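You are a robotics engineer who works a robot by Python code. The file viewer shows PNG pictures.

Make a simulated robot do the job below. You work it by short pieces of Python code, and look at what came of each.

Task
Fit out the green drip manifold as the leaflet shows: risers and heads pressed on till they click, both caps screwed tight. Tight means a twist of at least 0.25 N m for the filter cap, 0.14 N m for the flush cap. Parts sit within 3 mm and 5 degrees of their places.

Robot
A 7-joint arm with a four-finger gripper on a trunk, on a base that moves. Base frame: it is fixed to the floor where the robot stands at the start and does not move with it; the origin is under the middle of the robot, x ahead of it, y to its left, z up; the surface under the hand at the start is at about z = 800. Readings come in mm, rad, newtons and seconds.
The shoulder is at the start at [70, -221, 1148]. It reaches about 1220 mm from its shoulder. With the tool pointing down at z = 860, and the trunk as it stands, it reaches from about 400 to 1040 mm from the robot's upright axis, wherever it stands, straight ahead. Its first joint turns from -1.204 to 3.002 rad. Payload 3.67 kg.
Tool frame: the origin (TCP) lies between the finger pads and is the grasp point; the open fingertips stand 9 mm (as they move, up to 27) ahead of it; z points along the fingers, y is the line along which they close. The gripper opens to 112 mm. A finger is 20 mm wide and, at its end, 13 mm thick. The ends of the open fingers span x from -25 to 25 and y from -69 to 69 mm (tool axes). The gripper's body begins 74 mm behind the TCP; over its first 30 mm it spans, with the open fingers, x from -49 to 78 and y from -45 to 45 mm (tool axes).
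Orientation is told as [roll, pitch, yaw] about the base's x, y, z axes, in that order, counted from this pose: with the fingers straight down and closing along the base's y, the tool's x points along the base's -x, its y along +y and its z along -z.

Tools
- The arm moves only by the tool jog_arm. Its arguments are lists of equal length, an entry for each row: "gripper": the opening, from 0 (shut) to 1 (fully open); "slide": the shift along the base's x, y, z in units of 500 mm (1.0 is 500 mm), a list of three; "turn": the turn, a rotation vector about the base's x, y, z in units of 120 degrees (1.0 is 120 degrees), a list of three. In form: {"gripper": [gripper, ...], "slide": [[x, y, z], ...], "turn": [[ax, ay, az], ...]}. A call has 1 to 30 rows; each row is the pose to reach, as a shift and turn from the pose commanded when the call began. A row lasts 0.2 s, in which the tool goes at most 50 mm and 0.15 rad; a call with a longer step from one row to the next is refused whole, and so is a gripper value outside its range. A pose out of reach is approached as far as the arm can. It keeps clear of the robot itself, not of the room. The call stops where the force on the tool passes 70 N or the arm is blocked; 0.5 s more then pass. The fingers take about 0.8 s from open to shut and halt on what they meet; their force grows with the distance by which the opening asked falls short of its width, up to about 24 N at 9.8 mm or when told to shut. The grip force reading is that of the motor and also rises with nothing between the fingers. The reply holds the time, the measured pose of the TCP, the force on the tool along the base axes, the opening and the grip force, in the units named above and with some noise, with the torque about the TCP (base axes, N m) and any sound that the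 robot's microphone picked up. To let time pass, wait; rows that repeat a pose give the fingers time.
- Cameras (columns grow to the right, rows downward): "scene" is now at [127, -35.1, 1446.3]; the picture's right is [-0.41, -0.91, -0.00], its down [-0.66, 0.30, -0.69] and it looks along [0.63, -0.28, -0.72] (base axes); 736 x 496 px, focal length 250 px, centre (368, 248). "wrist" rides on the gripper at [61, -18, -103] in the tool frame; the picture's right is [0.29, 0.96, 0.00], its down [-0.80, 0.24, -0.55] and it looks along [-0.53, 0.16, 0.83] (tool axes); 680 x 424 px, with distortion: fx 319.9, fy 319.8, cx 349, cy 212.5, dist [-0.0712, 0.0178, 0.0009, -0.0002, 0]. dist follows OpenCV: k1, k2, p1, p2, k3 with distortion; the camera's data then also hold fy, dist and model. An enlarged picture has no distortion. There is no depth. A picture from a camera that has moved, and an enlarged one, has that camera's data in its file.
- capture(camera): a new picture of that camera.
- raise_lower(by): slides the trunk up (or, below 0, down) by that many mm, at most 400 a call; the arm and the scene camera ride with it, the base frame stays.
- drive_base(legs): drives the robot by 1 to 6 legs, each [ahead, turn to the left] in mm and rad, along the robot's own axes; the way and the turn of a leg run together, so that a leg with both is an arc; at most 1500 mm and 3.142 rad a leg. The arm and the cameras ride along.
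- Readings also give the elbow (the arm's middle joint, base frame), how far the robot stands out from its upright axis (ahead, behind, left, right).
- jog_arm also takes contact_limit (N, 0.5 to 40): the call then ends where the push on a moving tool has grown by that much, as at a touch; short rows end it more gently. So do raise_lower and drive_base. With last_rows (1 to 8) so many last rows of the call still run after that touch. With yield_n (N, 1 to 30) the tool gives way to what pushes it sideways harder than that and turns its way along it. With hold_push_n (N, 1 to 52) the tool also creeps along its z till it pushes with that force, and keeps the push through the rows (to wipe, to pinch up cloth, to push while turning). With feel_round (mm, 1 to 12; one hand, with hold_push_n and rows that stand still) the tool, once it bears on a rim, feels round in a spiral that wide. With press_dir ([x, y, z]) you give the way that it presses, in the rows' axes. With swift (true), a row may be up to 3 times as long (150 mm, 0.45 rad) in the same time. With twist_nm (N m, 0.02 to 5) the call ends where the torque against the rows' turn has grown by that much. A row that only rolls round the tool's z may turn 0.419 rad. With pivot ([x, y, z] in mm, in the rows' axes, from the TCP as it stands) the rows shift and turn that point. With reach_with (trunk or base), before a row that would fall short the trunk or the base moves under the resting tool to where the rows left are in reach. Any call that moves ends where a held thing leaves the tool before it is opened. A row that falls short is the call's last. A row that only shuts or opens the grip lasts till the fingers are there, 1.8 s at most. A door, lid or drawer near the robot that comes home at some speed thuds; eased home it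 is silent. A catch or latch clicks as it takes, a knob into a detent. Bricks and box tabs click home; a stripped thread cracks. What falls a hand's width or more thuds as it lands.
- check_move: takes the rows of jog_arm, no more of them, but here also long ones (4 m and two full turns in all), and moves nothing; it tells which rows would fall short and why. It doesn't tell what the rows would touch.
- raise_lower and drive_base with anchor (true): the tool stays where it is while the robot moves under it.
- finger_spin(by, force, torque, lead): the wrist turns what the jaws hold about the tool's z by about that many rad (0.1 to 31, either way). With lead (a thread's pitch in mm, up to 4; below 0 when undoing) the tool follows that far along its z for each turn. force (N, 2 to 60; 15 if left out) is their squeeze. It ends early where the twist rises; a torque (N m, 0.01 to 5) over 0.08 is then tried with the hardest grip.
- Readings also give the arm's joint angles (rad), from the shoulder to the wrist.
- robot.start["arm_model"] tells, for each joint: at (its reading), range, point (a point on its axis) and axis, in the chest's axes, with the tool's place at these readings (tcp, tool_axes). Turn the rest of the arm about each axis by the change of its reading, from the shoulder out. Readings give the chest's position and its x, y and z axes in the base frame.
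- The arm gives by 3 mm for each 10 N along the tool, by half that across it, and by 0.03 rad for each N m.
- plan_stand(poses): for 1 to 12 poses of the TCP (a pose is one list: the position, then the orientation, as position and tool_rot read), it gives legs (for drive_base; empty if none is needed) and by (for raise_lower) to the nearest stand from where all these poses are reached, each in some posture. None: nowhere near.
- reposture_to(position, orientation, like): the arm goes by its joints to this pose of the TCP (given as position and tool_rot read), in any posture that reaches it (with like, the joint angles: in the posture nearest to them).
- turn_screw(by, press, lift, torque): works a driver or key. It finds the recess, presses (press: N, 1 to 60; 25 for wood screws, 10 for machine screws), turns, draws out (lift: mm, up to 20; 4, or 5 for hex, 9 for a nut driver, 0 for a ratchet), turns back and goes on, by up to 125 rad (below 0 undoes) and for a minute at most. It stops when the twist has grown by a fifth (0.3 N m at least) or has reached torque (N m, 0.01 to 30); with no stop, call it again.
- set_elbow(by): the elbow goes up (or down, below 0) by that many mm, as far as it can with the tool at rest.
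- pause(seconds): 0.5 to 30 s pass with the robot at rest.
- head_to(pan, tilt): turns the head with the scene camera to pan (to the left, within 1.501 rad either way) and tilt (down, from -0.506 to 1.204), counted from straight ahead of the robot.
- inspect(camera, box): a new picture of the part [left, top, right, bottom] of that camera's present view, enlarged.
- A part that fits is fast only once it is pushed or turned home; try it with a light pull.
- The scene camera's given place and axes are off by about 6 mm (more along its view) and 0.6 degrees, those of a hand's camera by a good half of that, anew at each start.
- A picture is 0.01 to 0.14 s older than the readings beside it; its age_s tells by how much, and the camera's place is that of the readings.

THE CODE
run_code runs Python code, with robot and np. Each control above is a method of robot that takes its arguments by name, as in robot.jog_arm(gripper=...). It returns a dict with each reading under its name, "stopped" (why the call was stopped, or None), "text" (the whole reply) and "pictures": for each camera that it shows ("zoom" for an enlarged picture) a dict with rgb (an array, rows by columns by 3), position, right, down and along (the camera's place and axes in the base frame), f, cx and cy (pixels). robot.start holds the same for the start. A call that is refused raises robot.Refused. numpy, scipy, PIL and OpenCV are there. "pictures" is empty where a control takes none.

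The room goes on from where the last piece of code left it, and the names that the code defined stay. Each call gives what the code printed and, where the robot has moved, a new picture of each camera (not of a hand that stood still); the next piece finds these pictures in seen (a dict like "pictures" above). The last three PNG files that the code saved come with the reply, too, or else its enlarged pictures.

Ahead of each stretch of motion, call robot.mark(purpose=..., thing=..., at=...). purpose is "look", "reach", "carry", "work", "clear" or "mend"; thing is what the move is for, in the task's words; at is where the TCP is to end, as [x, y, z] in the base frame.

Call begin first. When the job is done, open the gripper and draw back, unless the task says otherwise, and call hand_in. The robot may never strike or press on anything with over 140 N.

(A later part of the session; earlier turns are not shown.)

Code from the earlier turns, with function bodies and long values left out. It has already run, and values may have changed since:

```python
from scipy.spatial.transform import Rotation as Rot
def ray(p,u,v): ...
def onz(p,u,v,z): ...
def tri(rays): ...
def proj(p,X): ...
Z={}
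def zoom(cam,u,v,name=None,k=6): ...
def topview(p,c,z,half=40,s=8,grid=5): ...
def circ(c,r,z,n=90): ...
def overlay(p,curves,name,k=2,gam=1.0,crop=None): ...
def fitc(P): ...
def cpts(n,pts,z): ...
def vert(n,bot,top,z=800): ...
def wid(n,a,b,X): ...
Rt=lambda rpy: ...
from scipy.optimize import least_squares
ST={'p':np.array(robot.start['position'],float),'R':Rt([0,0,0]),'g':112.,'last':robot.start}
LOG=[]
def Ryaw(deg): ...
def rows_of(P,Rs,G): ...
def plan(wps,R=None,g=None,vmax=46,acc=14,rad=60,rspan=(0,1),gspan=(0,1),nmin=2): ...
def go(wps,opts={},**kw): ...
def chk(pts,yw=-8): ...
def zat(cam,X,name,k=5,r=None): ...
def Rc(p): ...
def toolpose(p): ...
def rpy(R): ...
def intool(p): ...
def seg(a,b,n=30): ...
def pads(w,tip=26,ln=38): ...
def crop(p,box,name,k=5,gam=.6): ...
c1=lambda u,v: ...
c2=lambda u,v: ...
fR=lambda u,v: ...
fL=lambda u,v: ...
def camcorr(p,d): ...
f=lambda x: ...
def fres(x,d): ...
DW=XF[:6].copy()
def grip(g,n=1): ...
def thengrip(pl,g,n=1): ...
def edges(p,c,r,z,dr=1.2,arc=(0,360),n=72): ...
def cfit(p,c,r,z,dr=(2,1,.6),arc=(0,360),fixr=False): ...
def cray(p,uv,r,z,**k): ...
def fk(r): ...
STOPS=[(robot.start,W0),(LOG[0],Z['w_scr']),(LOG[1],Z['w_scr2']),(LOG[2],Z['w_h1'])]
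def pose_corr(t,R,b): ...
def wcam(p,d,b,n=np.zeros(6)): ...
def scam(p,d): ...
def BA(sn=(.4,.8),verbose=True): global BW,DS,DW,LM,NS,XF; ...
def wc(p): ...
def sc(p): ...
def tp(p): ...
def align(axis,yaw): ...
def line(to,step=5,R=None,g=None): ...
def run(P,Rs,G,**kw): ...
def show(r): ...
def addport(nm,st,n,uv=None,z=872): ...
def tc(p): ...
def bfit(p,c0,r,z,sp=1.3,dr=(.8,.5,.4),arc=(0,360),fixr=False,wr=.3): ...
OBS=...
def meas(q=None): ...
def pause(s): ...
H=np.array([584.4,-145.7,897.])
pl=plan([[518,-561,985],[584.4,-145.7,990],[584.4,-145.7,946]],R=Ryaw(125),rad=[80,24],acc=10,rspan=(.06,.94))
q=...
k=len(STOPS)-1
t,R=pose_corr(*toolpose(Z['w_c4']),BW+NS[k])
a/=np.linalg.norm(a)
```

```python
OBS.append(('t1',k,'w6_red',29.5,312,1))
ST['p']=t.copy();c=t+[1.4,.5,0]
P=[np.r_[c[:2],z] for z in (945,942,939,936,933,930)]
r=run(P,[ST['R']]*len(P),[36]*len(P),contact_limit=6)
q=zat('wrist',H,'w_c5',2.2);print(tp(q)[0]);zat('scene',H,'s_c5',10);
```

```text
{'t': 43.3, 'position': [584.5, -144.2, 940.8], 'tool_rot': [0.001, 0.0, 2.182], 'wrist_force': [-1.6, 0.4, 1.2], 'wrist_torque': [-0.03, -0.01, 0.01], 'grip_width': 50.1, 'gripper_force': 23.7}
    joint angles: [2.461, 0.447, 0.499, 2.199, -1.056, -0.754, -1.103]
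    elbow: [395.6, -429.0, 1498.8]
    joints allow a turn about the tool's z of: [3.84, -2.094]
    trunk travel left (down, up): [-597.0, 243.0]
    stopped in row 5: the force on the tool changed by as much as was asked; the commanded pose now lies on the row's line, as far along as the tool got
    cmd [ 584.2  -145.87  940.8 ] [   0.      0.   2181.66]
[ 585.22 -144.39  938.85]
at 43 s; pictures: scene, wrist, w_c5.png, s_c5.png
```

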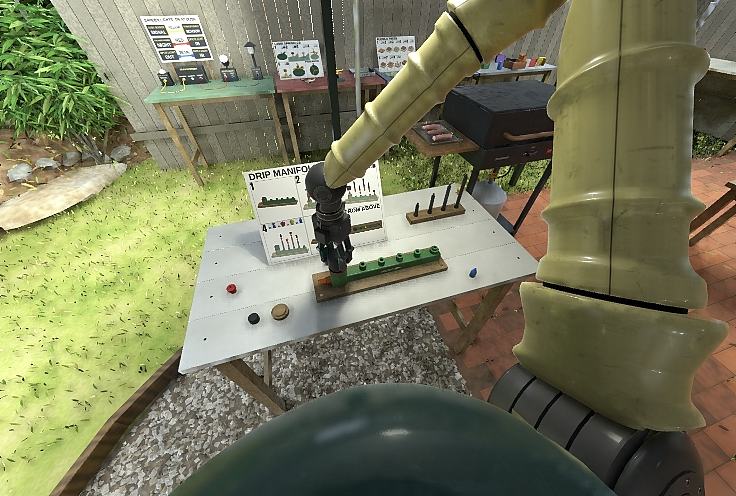

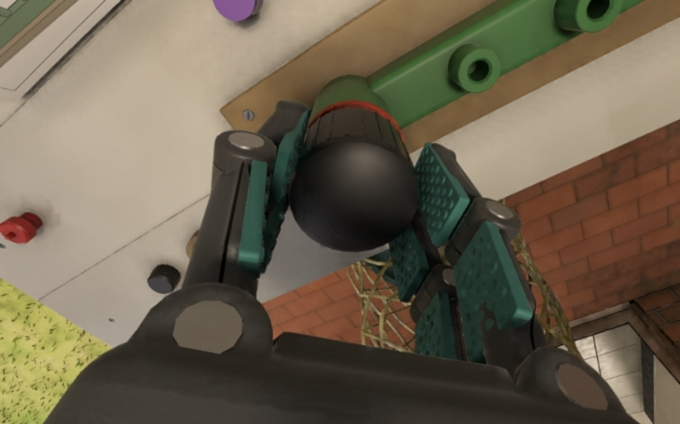

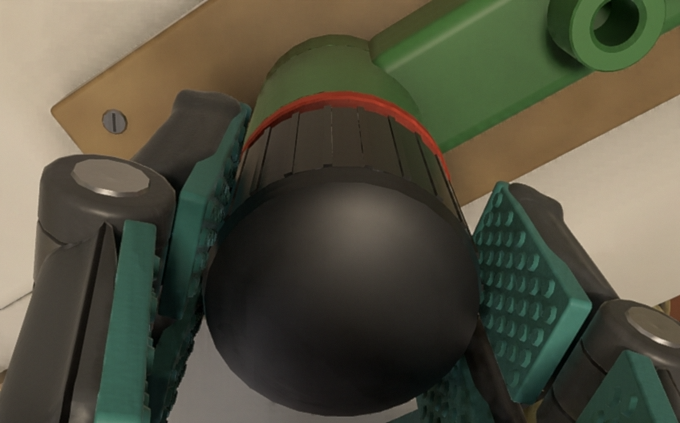

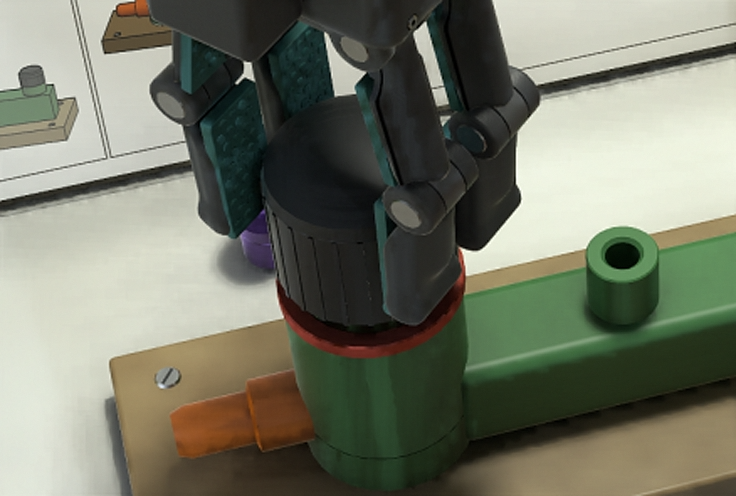

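```python
def locate(obs,q=None):
    q=Z[obs[0][1]] if q is None else q;r_=ST['last']
    def F(n):
        res=[]
        for X,nm,u,v,sg in obs:
            X=LM[X] if isinstance(X,str) else X
            res+=list((proj(wcam(Z[nm],DW,BW,n),X)[0]-[u,v])/sg)
        t,R=pose_corr(*toolpose(q),BW+n)
        return np.r_[res,n[:3]/.7,n[3:]/.8,(t-r_['position'])/.7,(rpy(R)-r_['tool_rot'])/.0015]
    s=least_squares(F,np.zeros(6));t,R=pose_corr(*toolpose(q),BW+s.x);print('loc',t,rpy(R)*1000,'cost',round(s.cost,1));return t,R,s.x
def portobs(nm,name,k=5):
    zat('wrist',LM[nm],name,k);c=addport(nm,None,name,z=LM[nm][2]);return (nm,name,*proj(wc(Z[name]),c)[0],1.)
t,R,n=locate([portobs('p1','w7_p1'),('A','w_c5',114.5,122.3,1)])
p=wcam(Z['w_c5'],DW,BW,n)
Z['t']=tc(Z['w_c5'])
for z in (3.5,4.5,5.5):print(bfit(Z['t'],[0,0],25,z,arc=(110,235),sp=.5))
overlay(p,[circ(H,26.9,888.5,120),circ([0,0],25.7,41.5,120)@R.T+t],'o1',gam=.6,k=4,crop=(220,20,480,220))
overlay(sc(Z['s_c5']),[circ(H,26.9,888.5,120),circ([0,0],25.7,41.5)@R.T+t,circ([0,0],25,4.5)@R.T+t],'o2',gam=.5,k=3,crop=(230,60,530,400))
```

```text
p1 w7_p1 (array([ 575.96, -218.91,  871.67]), np.float64(6.402272805151423), 0.018499691398425888, 72)
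loc [ 584.2  -144.84  940.12] [   0.12    1.15 2181.27] cost 4.8
(array([ 0.47, -0.07,  3.5 ]), 25.0, 0.032, 72)
(array([-0.15,  0.13,  4.5 ]), 25.21, 0.039, 72)
(array([-0.57,  0.96,  5.5 ]), 25.06, 0.076, 70)
at 43 s; pictures: w7_p1.png, o1.png, o2.png
```

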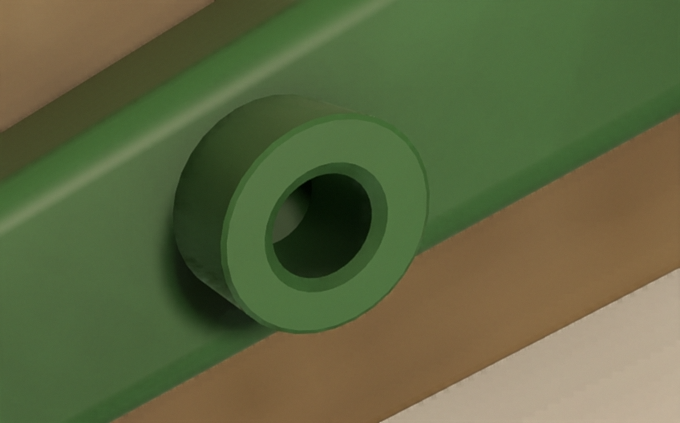

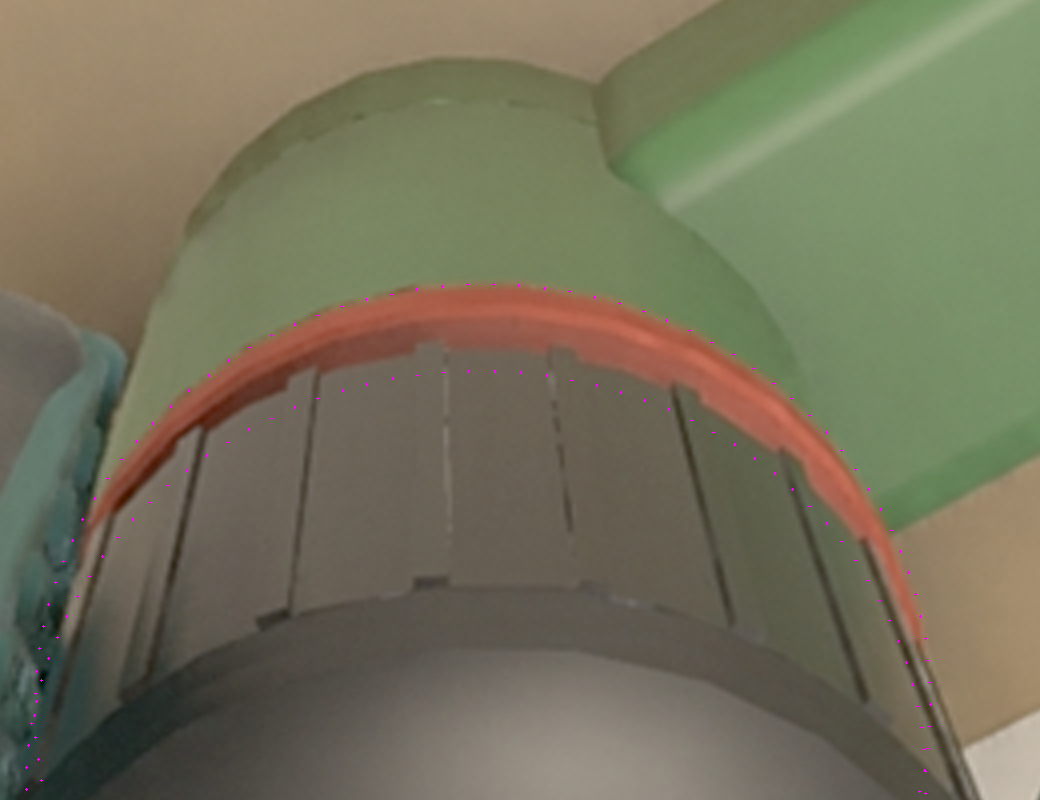

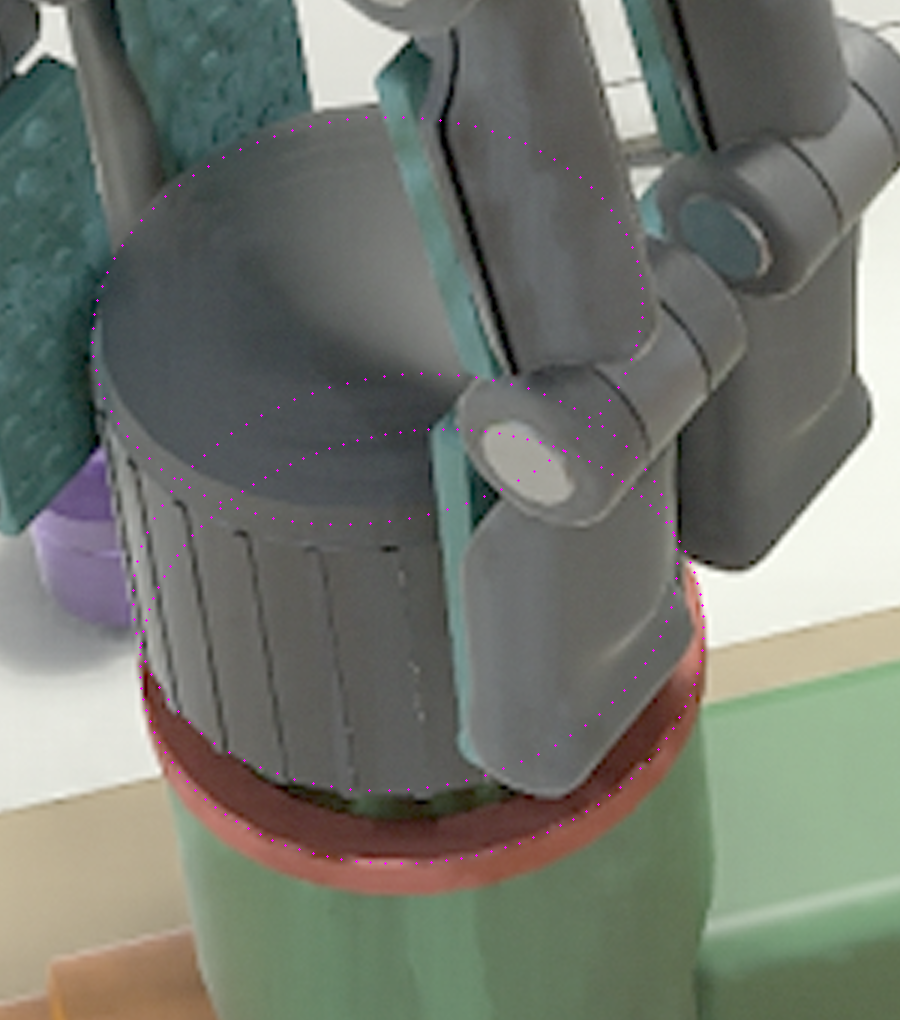

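```python
ST['p']=t.copy()
robot.mark(purpose='work',thing='filter cap',at=[584.4,-145.7,931])
c=t+[-.3,-.4,0]
r=run([c]*6,[ST['R']]*6,[36]*6,hold_push_n=7)
q=zat('wrist',H,'w_c5',2.2);print(tp(q)[0]);zat('scene',H,'s_c5',10);
```

```text
{'t': 44.6, 'position': [584.5, -144.2, 940.8], 'tool_rot': [0.001, 0.0, 2.182], 'wrist_force': [-1.3, 0.8, 5.6], 'wrist_torque': [0.0, 0.05, 0.05], 'grip_width': 50.1, 'gripper_force': 24.0}
    mean force: [-0.38, 1.27, 6.39]
    joint angles: [2.461, 0.447, 0.497, 2.199, -1.056, -0.754, -1.103]
    elbow: [393.4, -430.1, 1498.6]
    joints allow a turn about the tool's z of: [3.84, -2.094]
    trunk travel left (down, up): [-597.0, 243.0]
    cmd [ 583.9  -145.24  940.12] [   0.      0.   2181.66]
[ 585.23 -144.37  938.85]
at 45 s; pictures: scene, wrist, w_c5.png, s_c5.png
```

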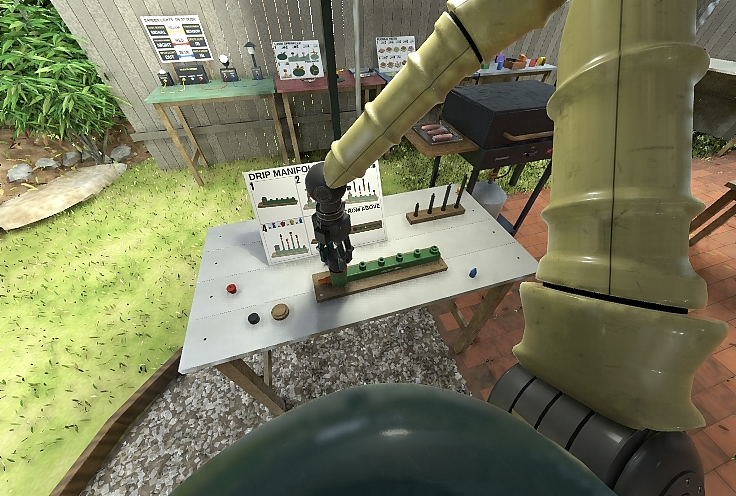

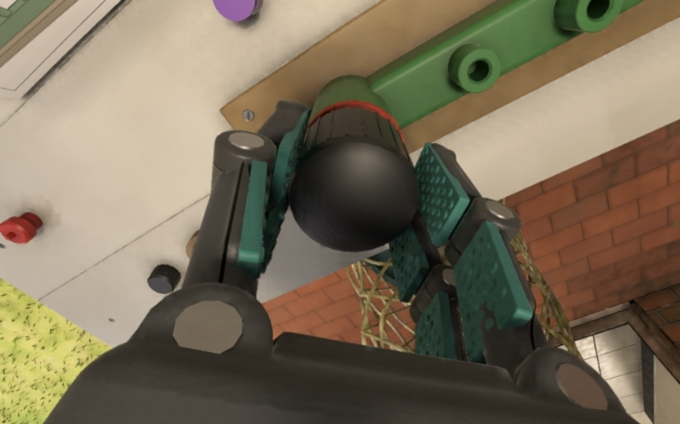

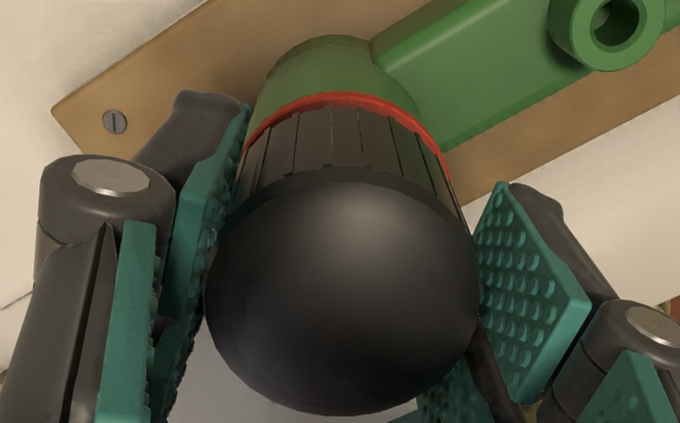

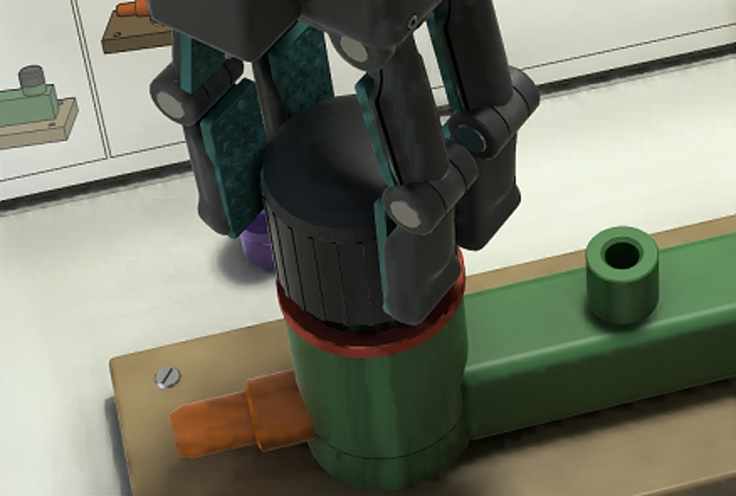

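```python
def turn(ang,step=.2,g=None,dz=0,**kw):
    n=int(np.ceil(abs(ang)/step));g=ST['g'] if g is None else g
    A=[ang*(i+1)/n for i in range(n)]
    r=robot.jog_arm(gripper=[g/112]*n,slide=[[0,0,dz*(i+1)/n/500] for i in range(n)],turn=[[0,0,-a/np.radians(120)] for a in A],**kw)
    LOG.append(r);ST['last']=r;ST['g']=g;show(r)
    ST['R']=Rt([0,0,r['tool_rot'][2]]) if r['stopped'] else Rot.from_rotvec([0,0,-ang]).as_matrix()@ST['R']
    ST['p']=np.r_[ST['p'][:2],meas()[2]];print(meas());return r
r=turn(3.6,.2,hold_push_n=6,twist_nm=.15)
zat('scene',H,'s_c5',10);
```

```text
{'t': 48.8, 'position': [584.9, -146.2, 939.6], 'tool_rot': [-0.001, -0.002, -1.414], 'wrist_force': [0.5, 1.6, 3.6], 'wrist_torque': [0.01, 0.01, 0.02], 'grip_width': 50.1, 'gripper_force': 23.8}
    joint angles: [2.641, -0.211, 0.047, 2.199, 0.377, -0.452, 1.215]
    elbow: [346.8, -111.1, 1576.8]
    joints allow a turn about the tool's z of: [0.175, -5.585]
    trunk travel left (down, up): [-597.0, 243.0]
[ 585.28 -147.01  938.61]
at 49 s; pictures: scene, wrist, s_c5.png
```

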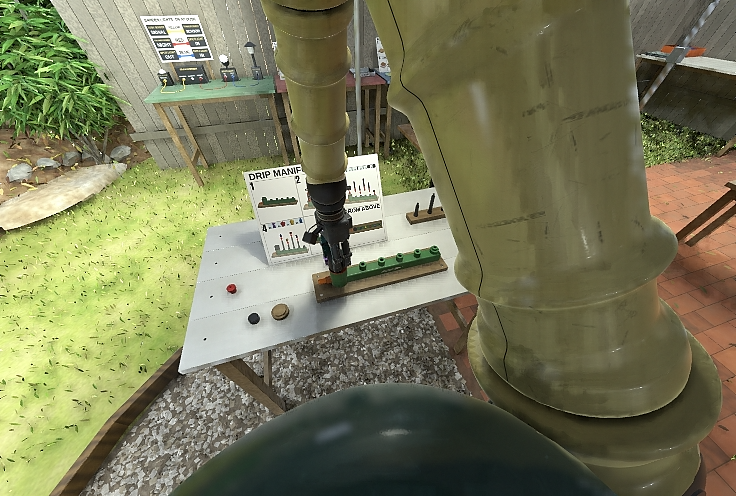

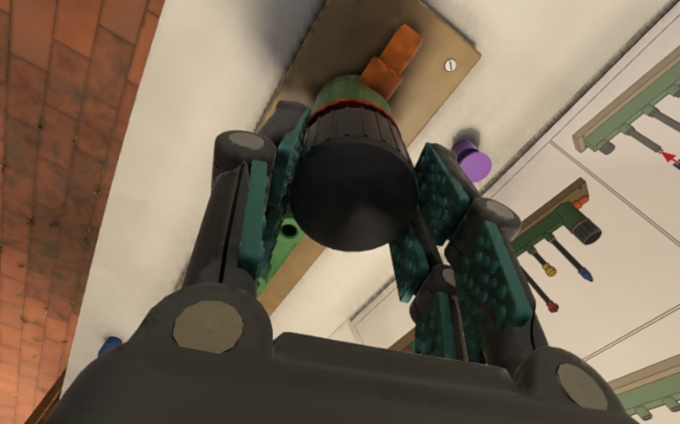

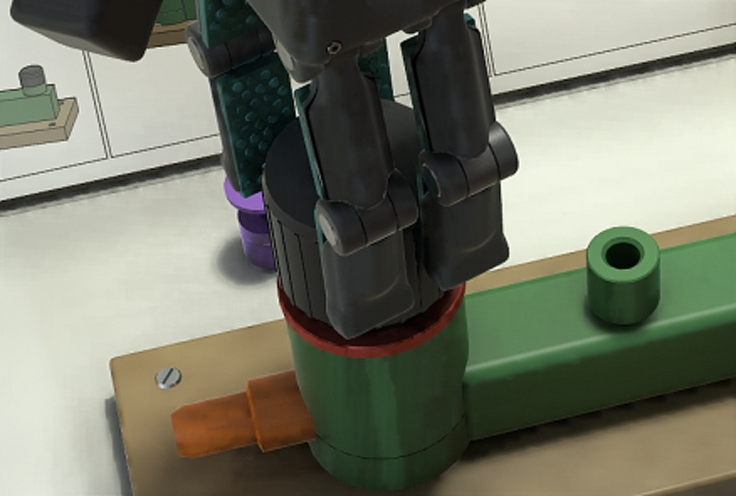

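```python
q=zat('wrist',H,'w_c6',2.2);zat('wrist',LM['A'],'w8_A',6);zat('wrist',[681,-138,820],'w8_pur',6)
for n in('w_c5','w_c6'):
    p=tc(Z[n]);print(n,bfit(p,[0,0],25,3.5,arc=(110,235),sp=.5),bfit(p,[0,0],26.9,53,arc=(-60,50),sp=.5,fixr=True))
overlay(sc(Z['s_c5']),[circ(H,26.9,888.5,120),circ([0,0],25.7,41.5)@R.T+t,circ([0,0],25,4.5)@R.T+t],'o2',gam=.5,k=3,crop=(230,60,530,400))
```

```text
w_c5 (array([ 0.46, -0.08,  3.5 ]), 24.99, 0.032, 72) (array([ 0.34,  0.29, 53.  ]), 26.9, 0.045, 72)
w_c6 (array([ 0.62, -0.04,  3.5 ]), 25.12, 0.046, 54) (array([-0.46, -0.5 , 53.  ]), 26.9, 0.042, 72)
at 49 s; pictures: w8_A.png, w8_pur.png, o2.png
```

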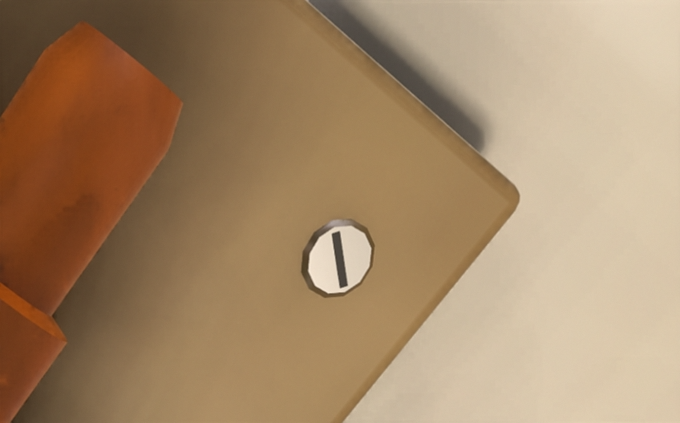

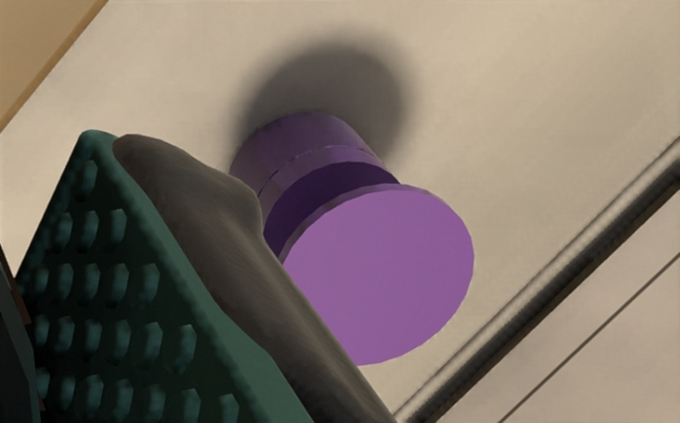

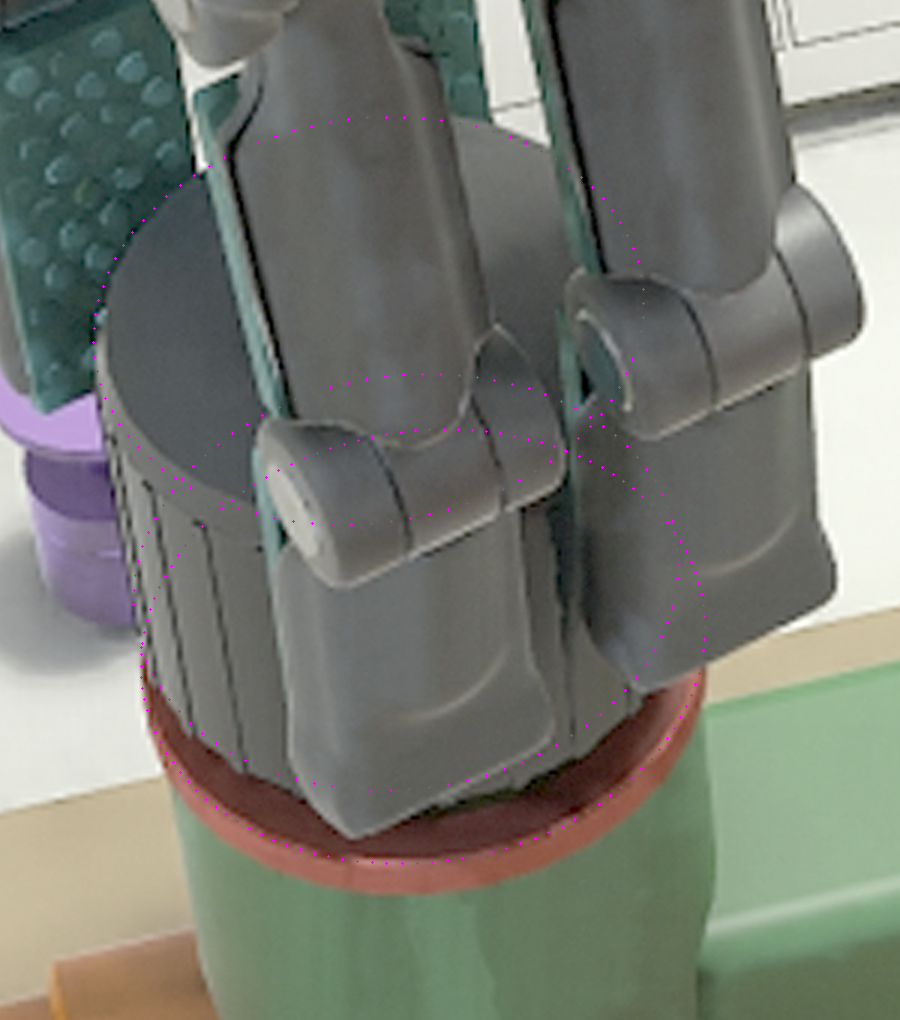

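```python
def spin(**k):
    r=robot.finger_spin(**k);LOG.append(r);ST['last']=r;show(r)
    ST['p']=meas();ST['R']=Rt([0,0,r['tool_rot'][2]]);ST['g']=r['grip_width'];print(ST['p']);return r
r=spin(by=20,force=20,torque=.36,lead=2.8)
zat('scene',H,'s_c7',10)
overlay(sc(Z['s_c7']),[circ(H,26.9,888.5,120),circ([0,0],25.7,41.5)@R.T+t,circ([0,0],25,4.5)@R.T+t],'o2',gam=.5,k=3,crop=(230,60,530,400))
```

```text
{'t': 97.4, 'position': [585.6, -146.0, 931.7], 'tool_rot': [0.004, 0.0, -0.162], 'wrist_force': [-0.2, -0.2, 0.8], 'wrist_torque': [0.01, 0.01, -0.02], 'grip_width': 73.4, 'gripper_force': 0.1}
    mean force: [-0.18, 0.83, -0.28]
    joint angles: [2.527, 0.284, 0.36, 2.199, -0.85, -0.585, 1.072]
    elbow: [388.4, -353.4, 1541.3]
    trunk travel left (down, up): [-597.0, 243.0]
    fingers rolled: 14.94
    strokes: 7
    stopped: the twist at the wrist rose to the torque asked for
[ 585.82 -146.22  931.65]
at 97 s; pictures: scene, wrist, s_c7.png, o2.png
```

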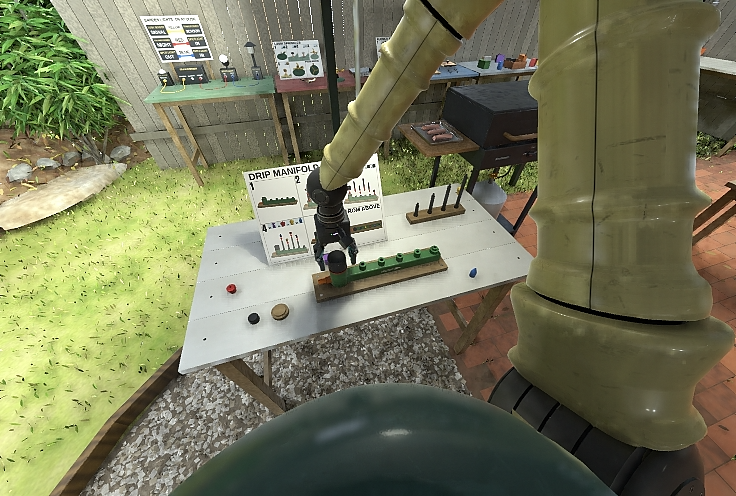

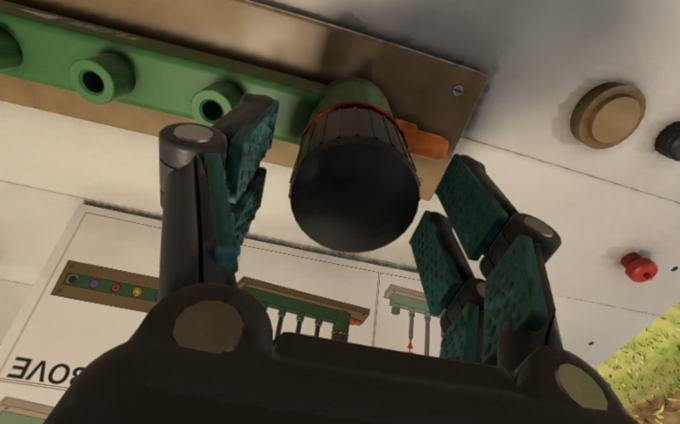

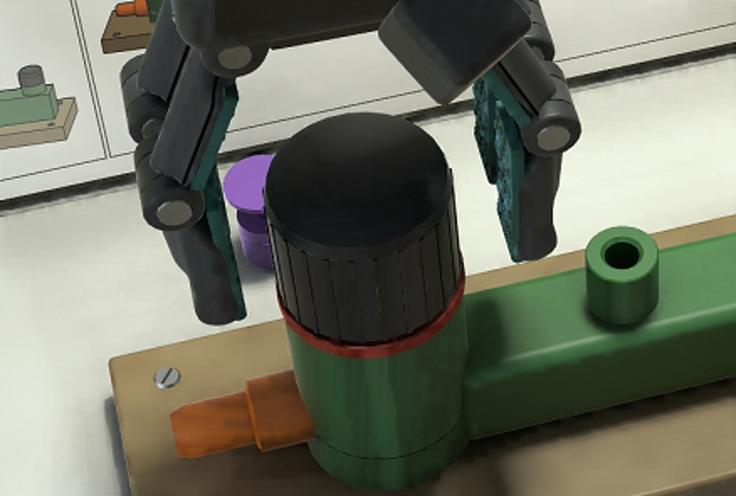

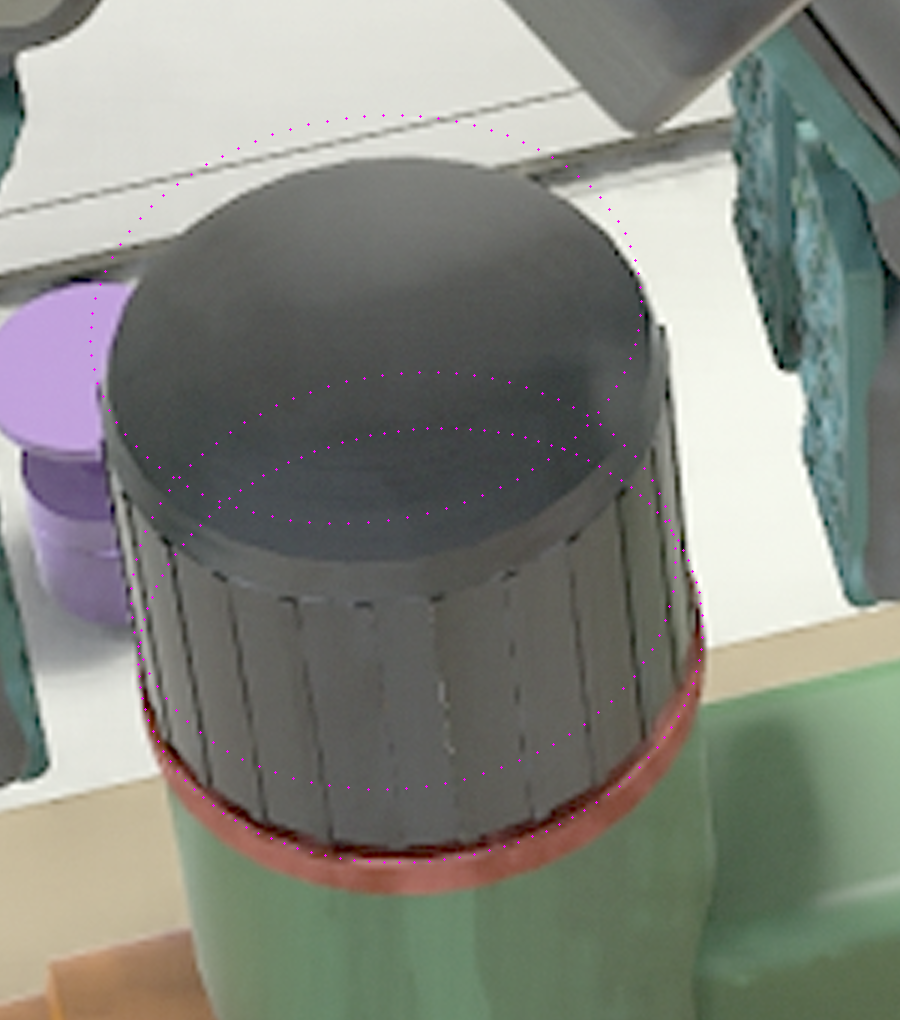

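```python
F_,e=tri([ray(sc(Z['s_ring']),219,293),ray(wcam(Z['w_ring'],DW,BW,NS[0]),488,293),ray(wcam(Z['w6_flush'],DW,BW,NS[8]),342,219.5)]);print(F_,e)
robot.mark(purpose='reach',thing='flush cap',at=[F_[0],F_[1],830])
p0=ST['p'].copy()
pl=plan([[p0[0],p0[1],985],[F_[0],F_[1],975],[F_[0],F_[1],852]],R=Ryaw(-8),g=46,rad=[22,90],acc=12,gspan=(.2,.8))
t_=robot.check_move(**rows_of(*pl))['text'];print(t_,np.array(pl[0])[:6])
if 'every' in t_:
    r=run(*pl)
    q=zat('wrist',F_,'w_f1',4);print(tp(q)[0]);p=tc(q);t,R=tp(q);c=R.T@(F_-t);print(c,bfit(p,c,12,c[2],wr=0))
```

```text
[568.06 115.87 816.87] [0.15901754479120103, 0.34779783690969296, 0.34250229843153956]
every row is in reach [[ 585.82 -146.22  939.23]
 [ 585.82 -146.22  957.64]
 [ 585.09 -135.52  982.57]
 [ 582.4   -95.77  983.08]
 [ 579.6   -54.39  981.5 ]
 [ 576.79  -13.01  979.92]]
{'t': 100.5, 'position': [566.3, 118.2, 852.6], 'tool_rot': [0.004, -0.002, -0.134], 'wrist_force': [0.4, -0.1, 0.1], 'wrist_torque': [0.02, 0.02, 0.01], 'grip_width': 45.3, 'gripper_force': 0.0}
    joint angles: [2.354, -0.187, 0.606, 1.995, -0.686, -0.483, 1.323]
    elbow: [449.2, -104.7, 1486.1]
    joints allow a turn about the tool's z of: [0.524, -4.712]
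    trunk travel left (down, up): [-597.0, 243.0]
    cmd [568.06 115.87 852.  ] [   0.      0.   -139.63]
[565.03 119.16 851.63]
[-3.36 -2.95 34.76] (array([-3.1 , -1.76, 34.76]), 11.9, 0.153, 72)
at 101 s; pictures: scene, wrist, w_f1.png
```

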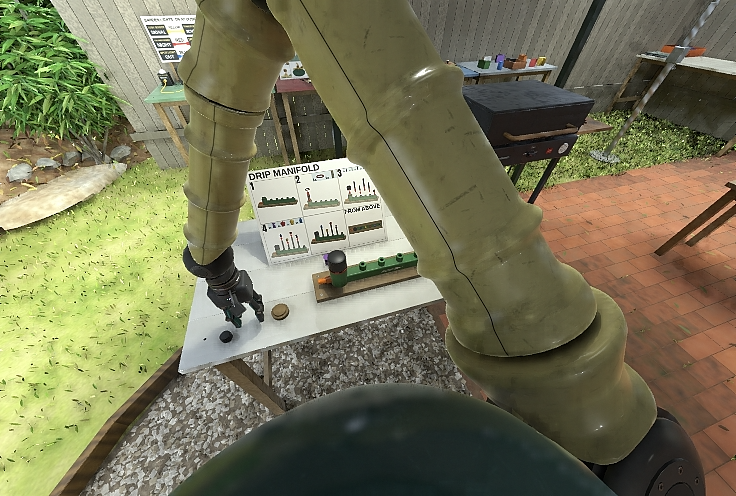

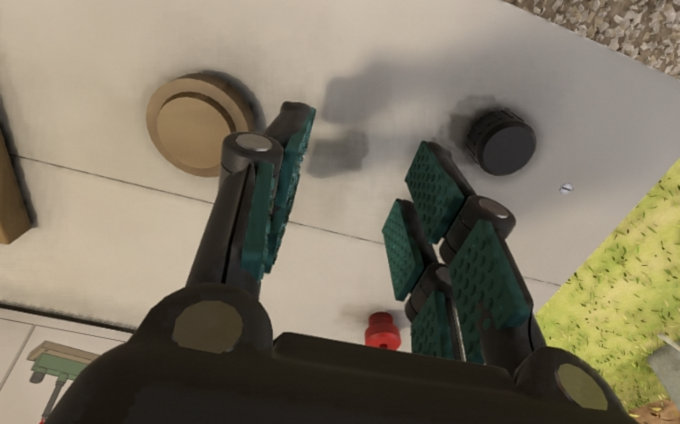

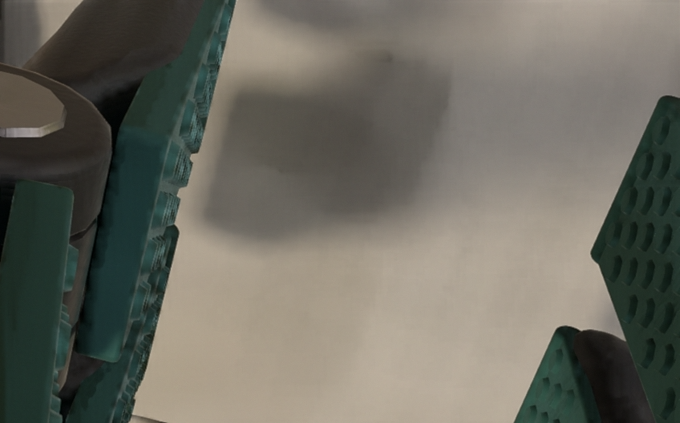

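```python
print(LOG[-1]['text'])
g=onz(wc(seen['wrist']),507,149,816.8);print(g)
q=zat('wrist',g,'w_f1',5);s_=zat('scene',g,'s_f1',8)
print(bfit(wc(q),g,11.8,816.8,wr=0),bfit(sc(s_),g,11.8,816.8,wr=0))
zat('wrist',[698,166,815],'w9_red',6);
```

```text
t: 100.5
position: [566.3, 118.2, 852.6]
tool_rot: [0.004, -0.002, -0.134]
wrist_force: [0.4, -0.1, 0.1]
wrist_torque: [0.02, 0.02, 0.01]
grip_width: 45.3
gripper_force: 0.0
joint angles: [2.354, -0.187, 0.606, 1.995, -0.686, -0.483, 1.323]
elbow: [449.2, -104.7, 1486.1]
joints allow a turn about the tool's z of: [0.524, -4.712]
trunk travel left (down, up): [-597.0, 243.0]
robot x, y, heading: [-1.7, -0.9, 0.003]
stands out: [627.0, 280.0, 300.0, 300.0]
chest position: [-0.3, 1.2, 1148.3]
chest axes: [[1.0, 0.0001, -0.0001], [-0.0001, 1.0, 0.0], [0.0001, 0.0, 1.0]]
head pan, tilt: [-0.424, 0.808]
[543.51 188.58 816.8 ]
(array([544.47, 189.73, 816.8 ]), 11.98, 0.031, 72) (array([544.66, 189.46, 816.8 ]), 12.0, 0.044, 72)
at 101 s; pictures: w_f1.png, s_f1.png, w9_red.png
```

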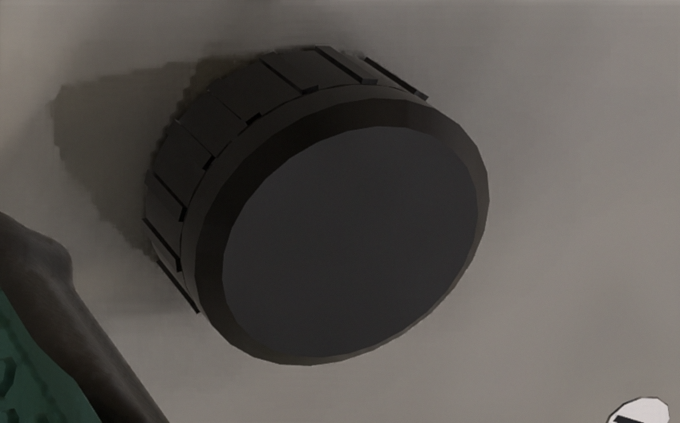

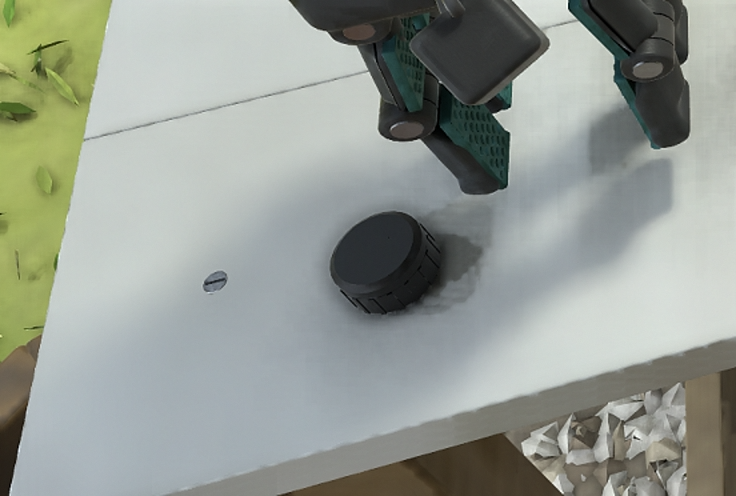

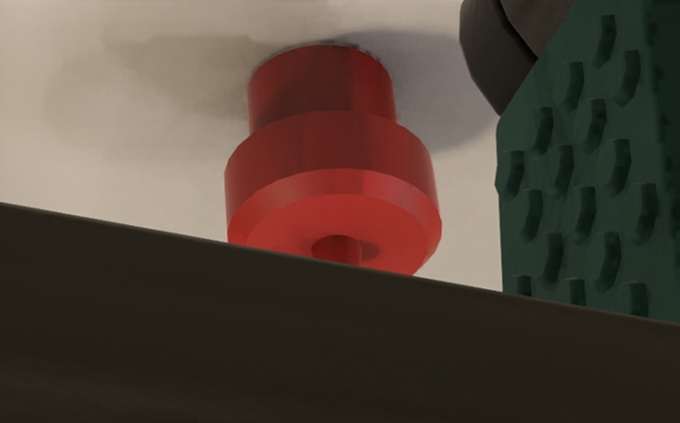

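```python
F_=np.array([544.5,189.6,816.8]);ST['p']=(ST['p']+meas())/2
robot.mark(purpose='reach',thing='flush cap',at=[F_[0],F_[1],830])
pl=plan([[F_[0],F_[1],866],[F_[0],F_[1],850]],rad=[14],acc=9)
t_=robot.check_move(**rows_of(pl[0]+[F_+[0,0,13]],pl[1]+pl[1][-1:],pl[2]+[46]))['text'];print(t_)
if 'every' in t_:
    r=run(*pl)
    q=zat('wrist',F_,'w_f2',4);print(tp(q)[0]);p=tc(q);t,R=tp(q);c=R.T@(F_-t);cf=bfit(p,c,12,c[2],wr=0);print(c,cf)
```

```text
every row is in reach
{'t': 102.3, 'position': [543.0, 189.0, 852.4], 'tool_rot': [0.002, -0.002, -0.134], 'wrist_force': [0.1, -0.3, 0.3], 'wrist_torque': [0.0, -0.02, 0.03], 'grip_width': 45.3, 'gripper_force': 0.1}
    joint angles: [2.353, -0.283, 0.686, 1.93, -0.644, -0.515, 1.391]
    elbow: [440.8, -53.8, 1475.0]
    joints allow a turn about the tool's z of: [0.0, -4.887]
    trunk travel left (down, up): [-597.0, 243.0]
    cmd [544.5 189.6 850. ] [   0.      0.   -139.63]
[543.45 189.24 851.44]
[-0.91  0.39 34.64] (array([-1.95, -0.2 , 34.64]), 12.01, 0.021, 72)
at 102 s; pictures: scene, wrist, w_f2.png
```

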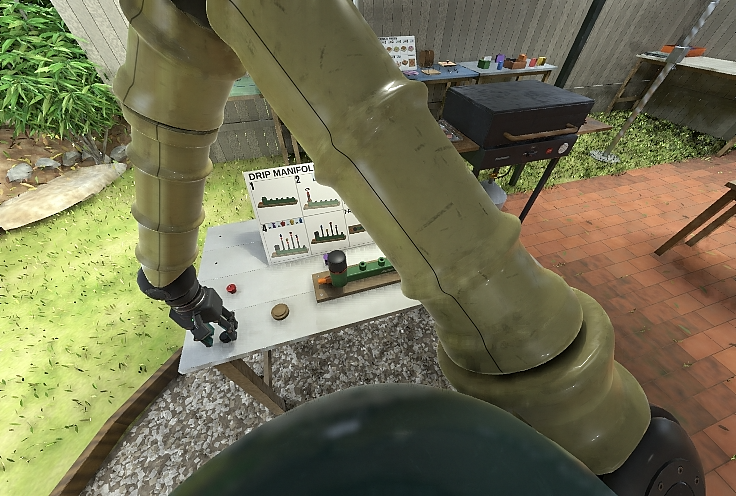

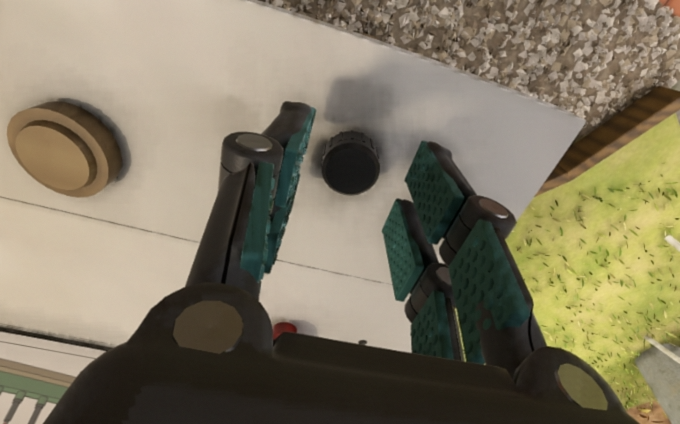

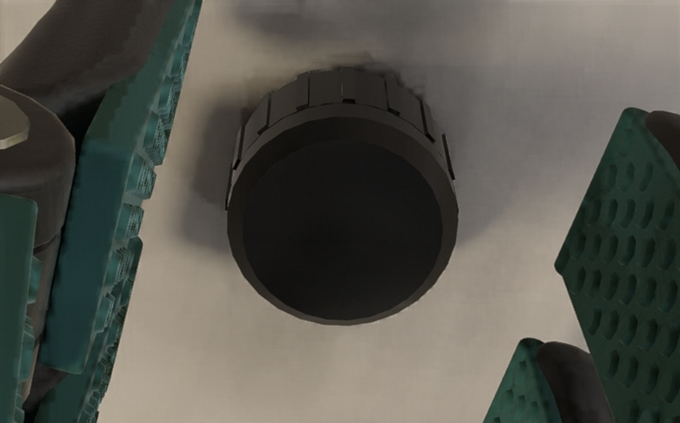

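```python
ST['p']=meas(q);to=ST['p']+ST['R']@np.array([-1.5,-.2,20.7])
r=run(*thengrip(plan([to+[0,0,14],to],g=42,acc=6),14,2))
q=zat('wrist',F_,'w_f3',4);print(tp(q)[0]);p=tc(q)
for z in (12,13.5,15):print(bfit(p,[0,0],12,z,wr=0))
overlay(p,[circ([0,0],12,13.5),circ([0,0],14,30)],'o1',gam=.5)
```

```text
{'t': 104.1, 'position': [545.8, 188.6, 830.1], 'tool_rot': [0.004, 0.0, -0.134], 'wrist_force': [-0.3, 1.5, 0.3], 'wrist_torque': [0.03, -0.04, -0.01], 'grip_width': 25.6, 'gripper_force': 24.2}
    mean force: [-0.02, -0.2, -0.23]
    joint angles: [2.325, -0.307, 0.658, 1.918, -0.648, -0.485, 1.389]
    elbow: [446.4, -42.7, 1465.5]
    joints allow a turn about the tool's z of: [0.0, -4.887]
    trunk travel left (down, up): [-597.0, 243.0]
    cmd [544.68 188.71 831.22] [   0.      0.   -139.63]
[546.85 189.32 829.12]
(array([ 1.02, -0.27, 12.  ]), 11.85, 0.033, 71)
(array([ 0.2,  0. , 13.5]), 12.0, 0.029, 71)
(array([-0.62,  0.28, 15.  ]), 12.16, 0.03, 71)
at 104 s; pictures: scene, wrist, w_f3.png, o1.png
```

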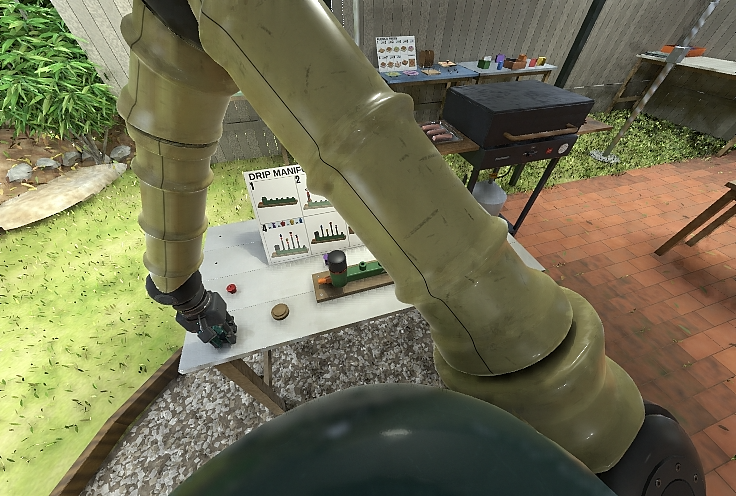

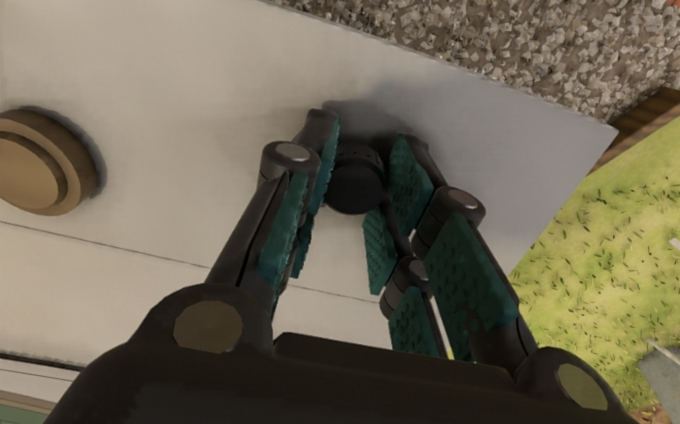

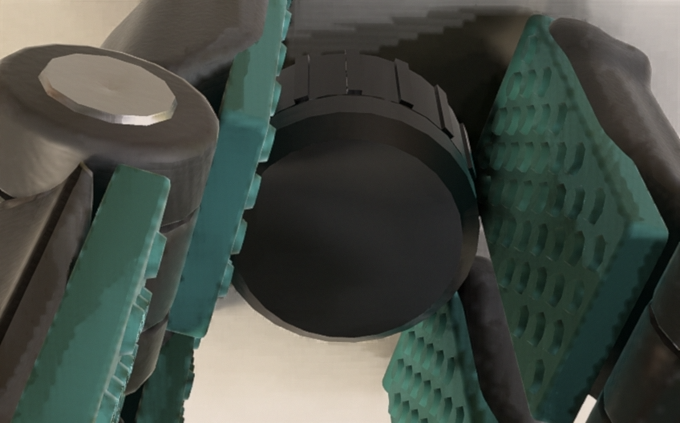

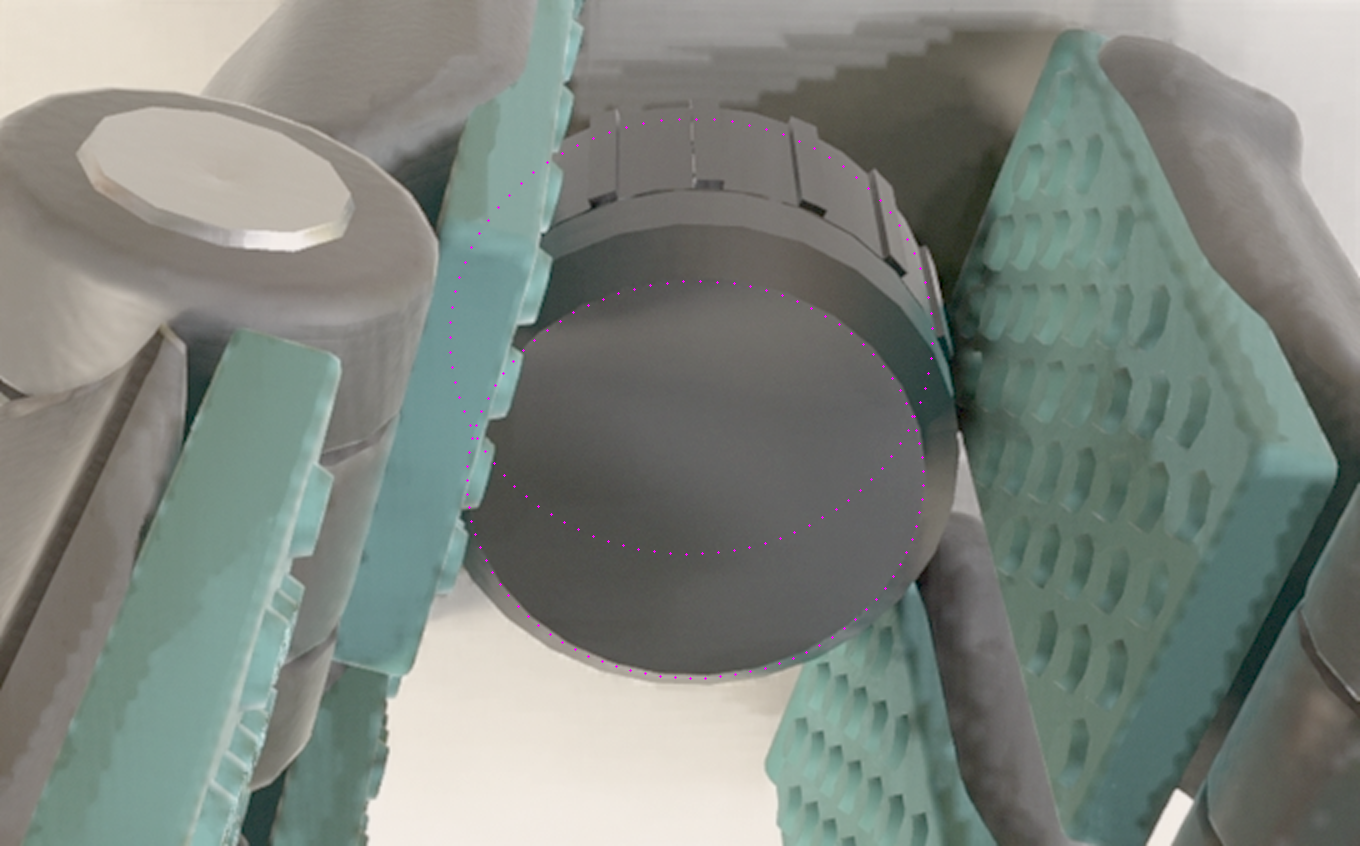

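```python
FL=np.array([541.8,-457.35,871.5]);ST['p']=(ST['p']+meas(q))/2
robot.mark(purpose='carry',thing='flush cap',at=[FL[0],FL[1],901])
p0=ST['p'].copy()
pl=plan([[p0[0],p0[1],990],[FL[0],FL[1],990],[FL[0],FL[1],911]],R=Ryaw(100),rad=[130,55],acc=12,rspan=(.06,.92))
t_=robot.check_move(**rows_of(*pl))['text'];print(t_)
if 'every' in t_:
    r=run(*pl)
    q=zat('wrist',FL,'w_f4',2);print(tp(q)[0]);zat('scene',FL,'s_f4',10)
    print(proj(wc(q),[LM[k] for k in('C','D','p4','p3')]))
```

```text
every row is in reach
{'t': 109.0, 'position': [541.8, -457.1, 909.2], 'tool_rot': [0.002, -0.003, 1.746], 'wrist_force': [0.7, -1.2, -0.2], 'wrist_torque': [0.0, -0.01, 0.0], 'grip_width': 25.6, 'gripper_force': 24.0}
    joint angles: [2.745, 1.257, 0.187, 2.182, -1.452, -1.223, -1.065]
    elbow: [169.4, -713.7, 1287.0]
    joints allow a turn about the tool's z of: [6.109, -1.92]
    trunk travel left (down, up): [-597.0, 243.0]
    cmd [ 541.8  -457.35  911.  ] [   0.      0.   1745.33]
[ 542.72 -457.98  909.4 ]
[[277.16  30.35]
 [464.32 165.35]
 [228.18 375.48]
 [141.47 488.09]]
at 109 s; pictures: scene, wrist, w_f4.png, s_f4.png
```

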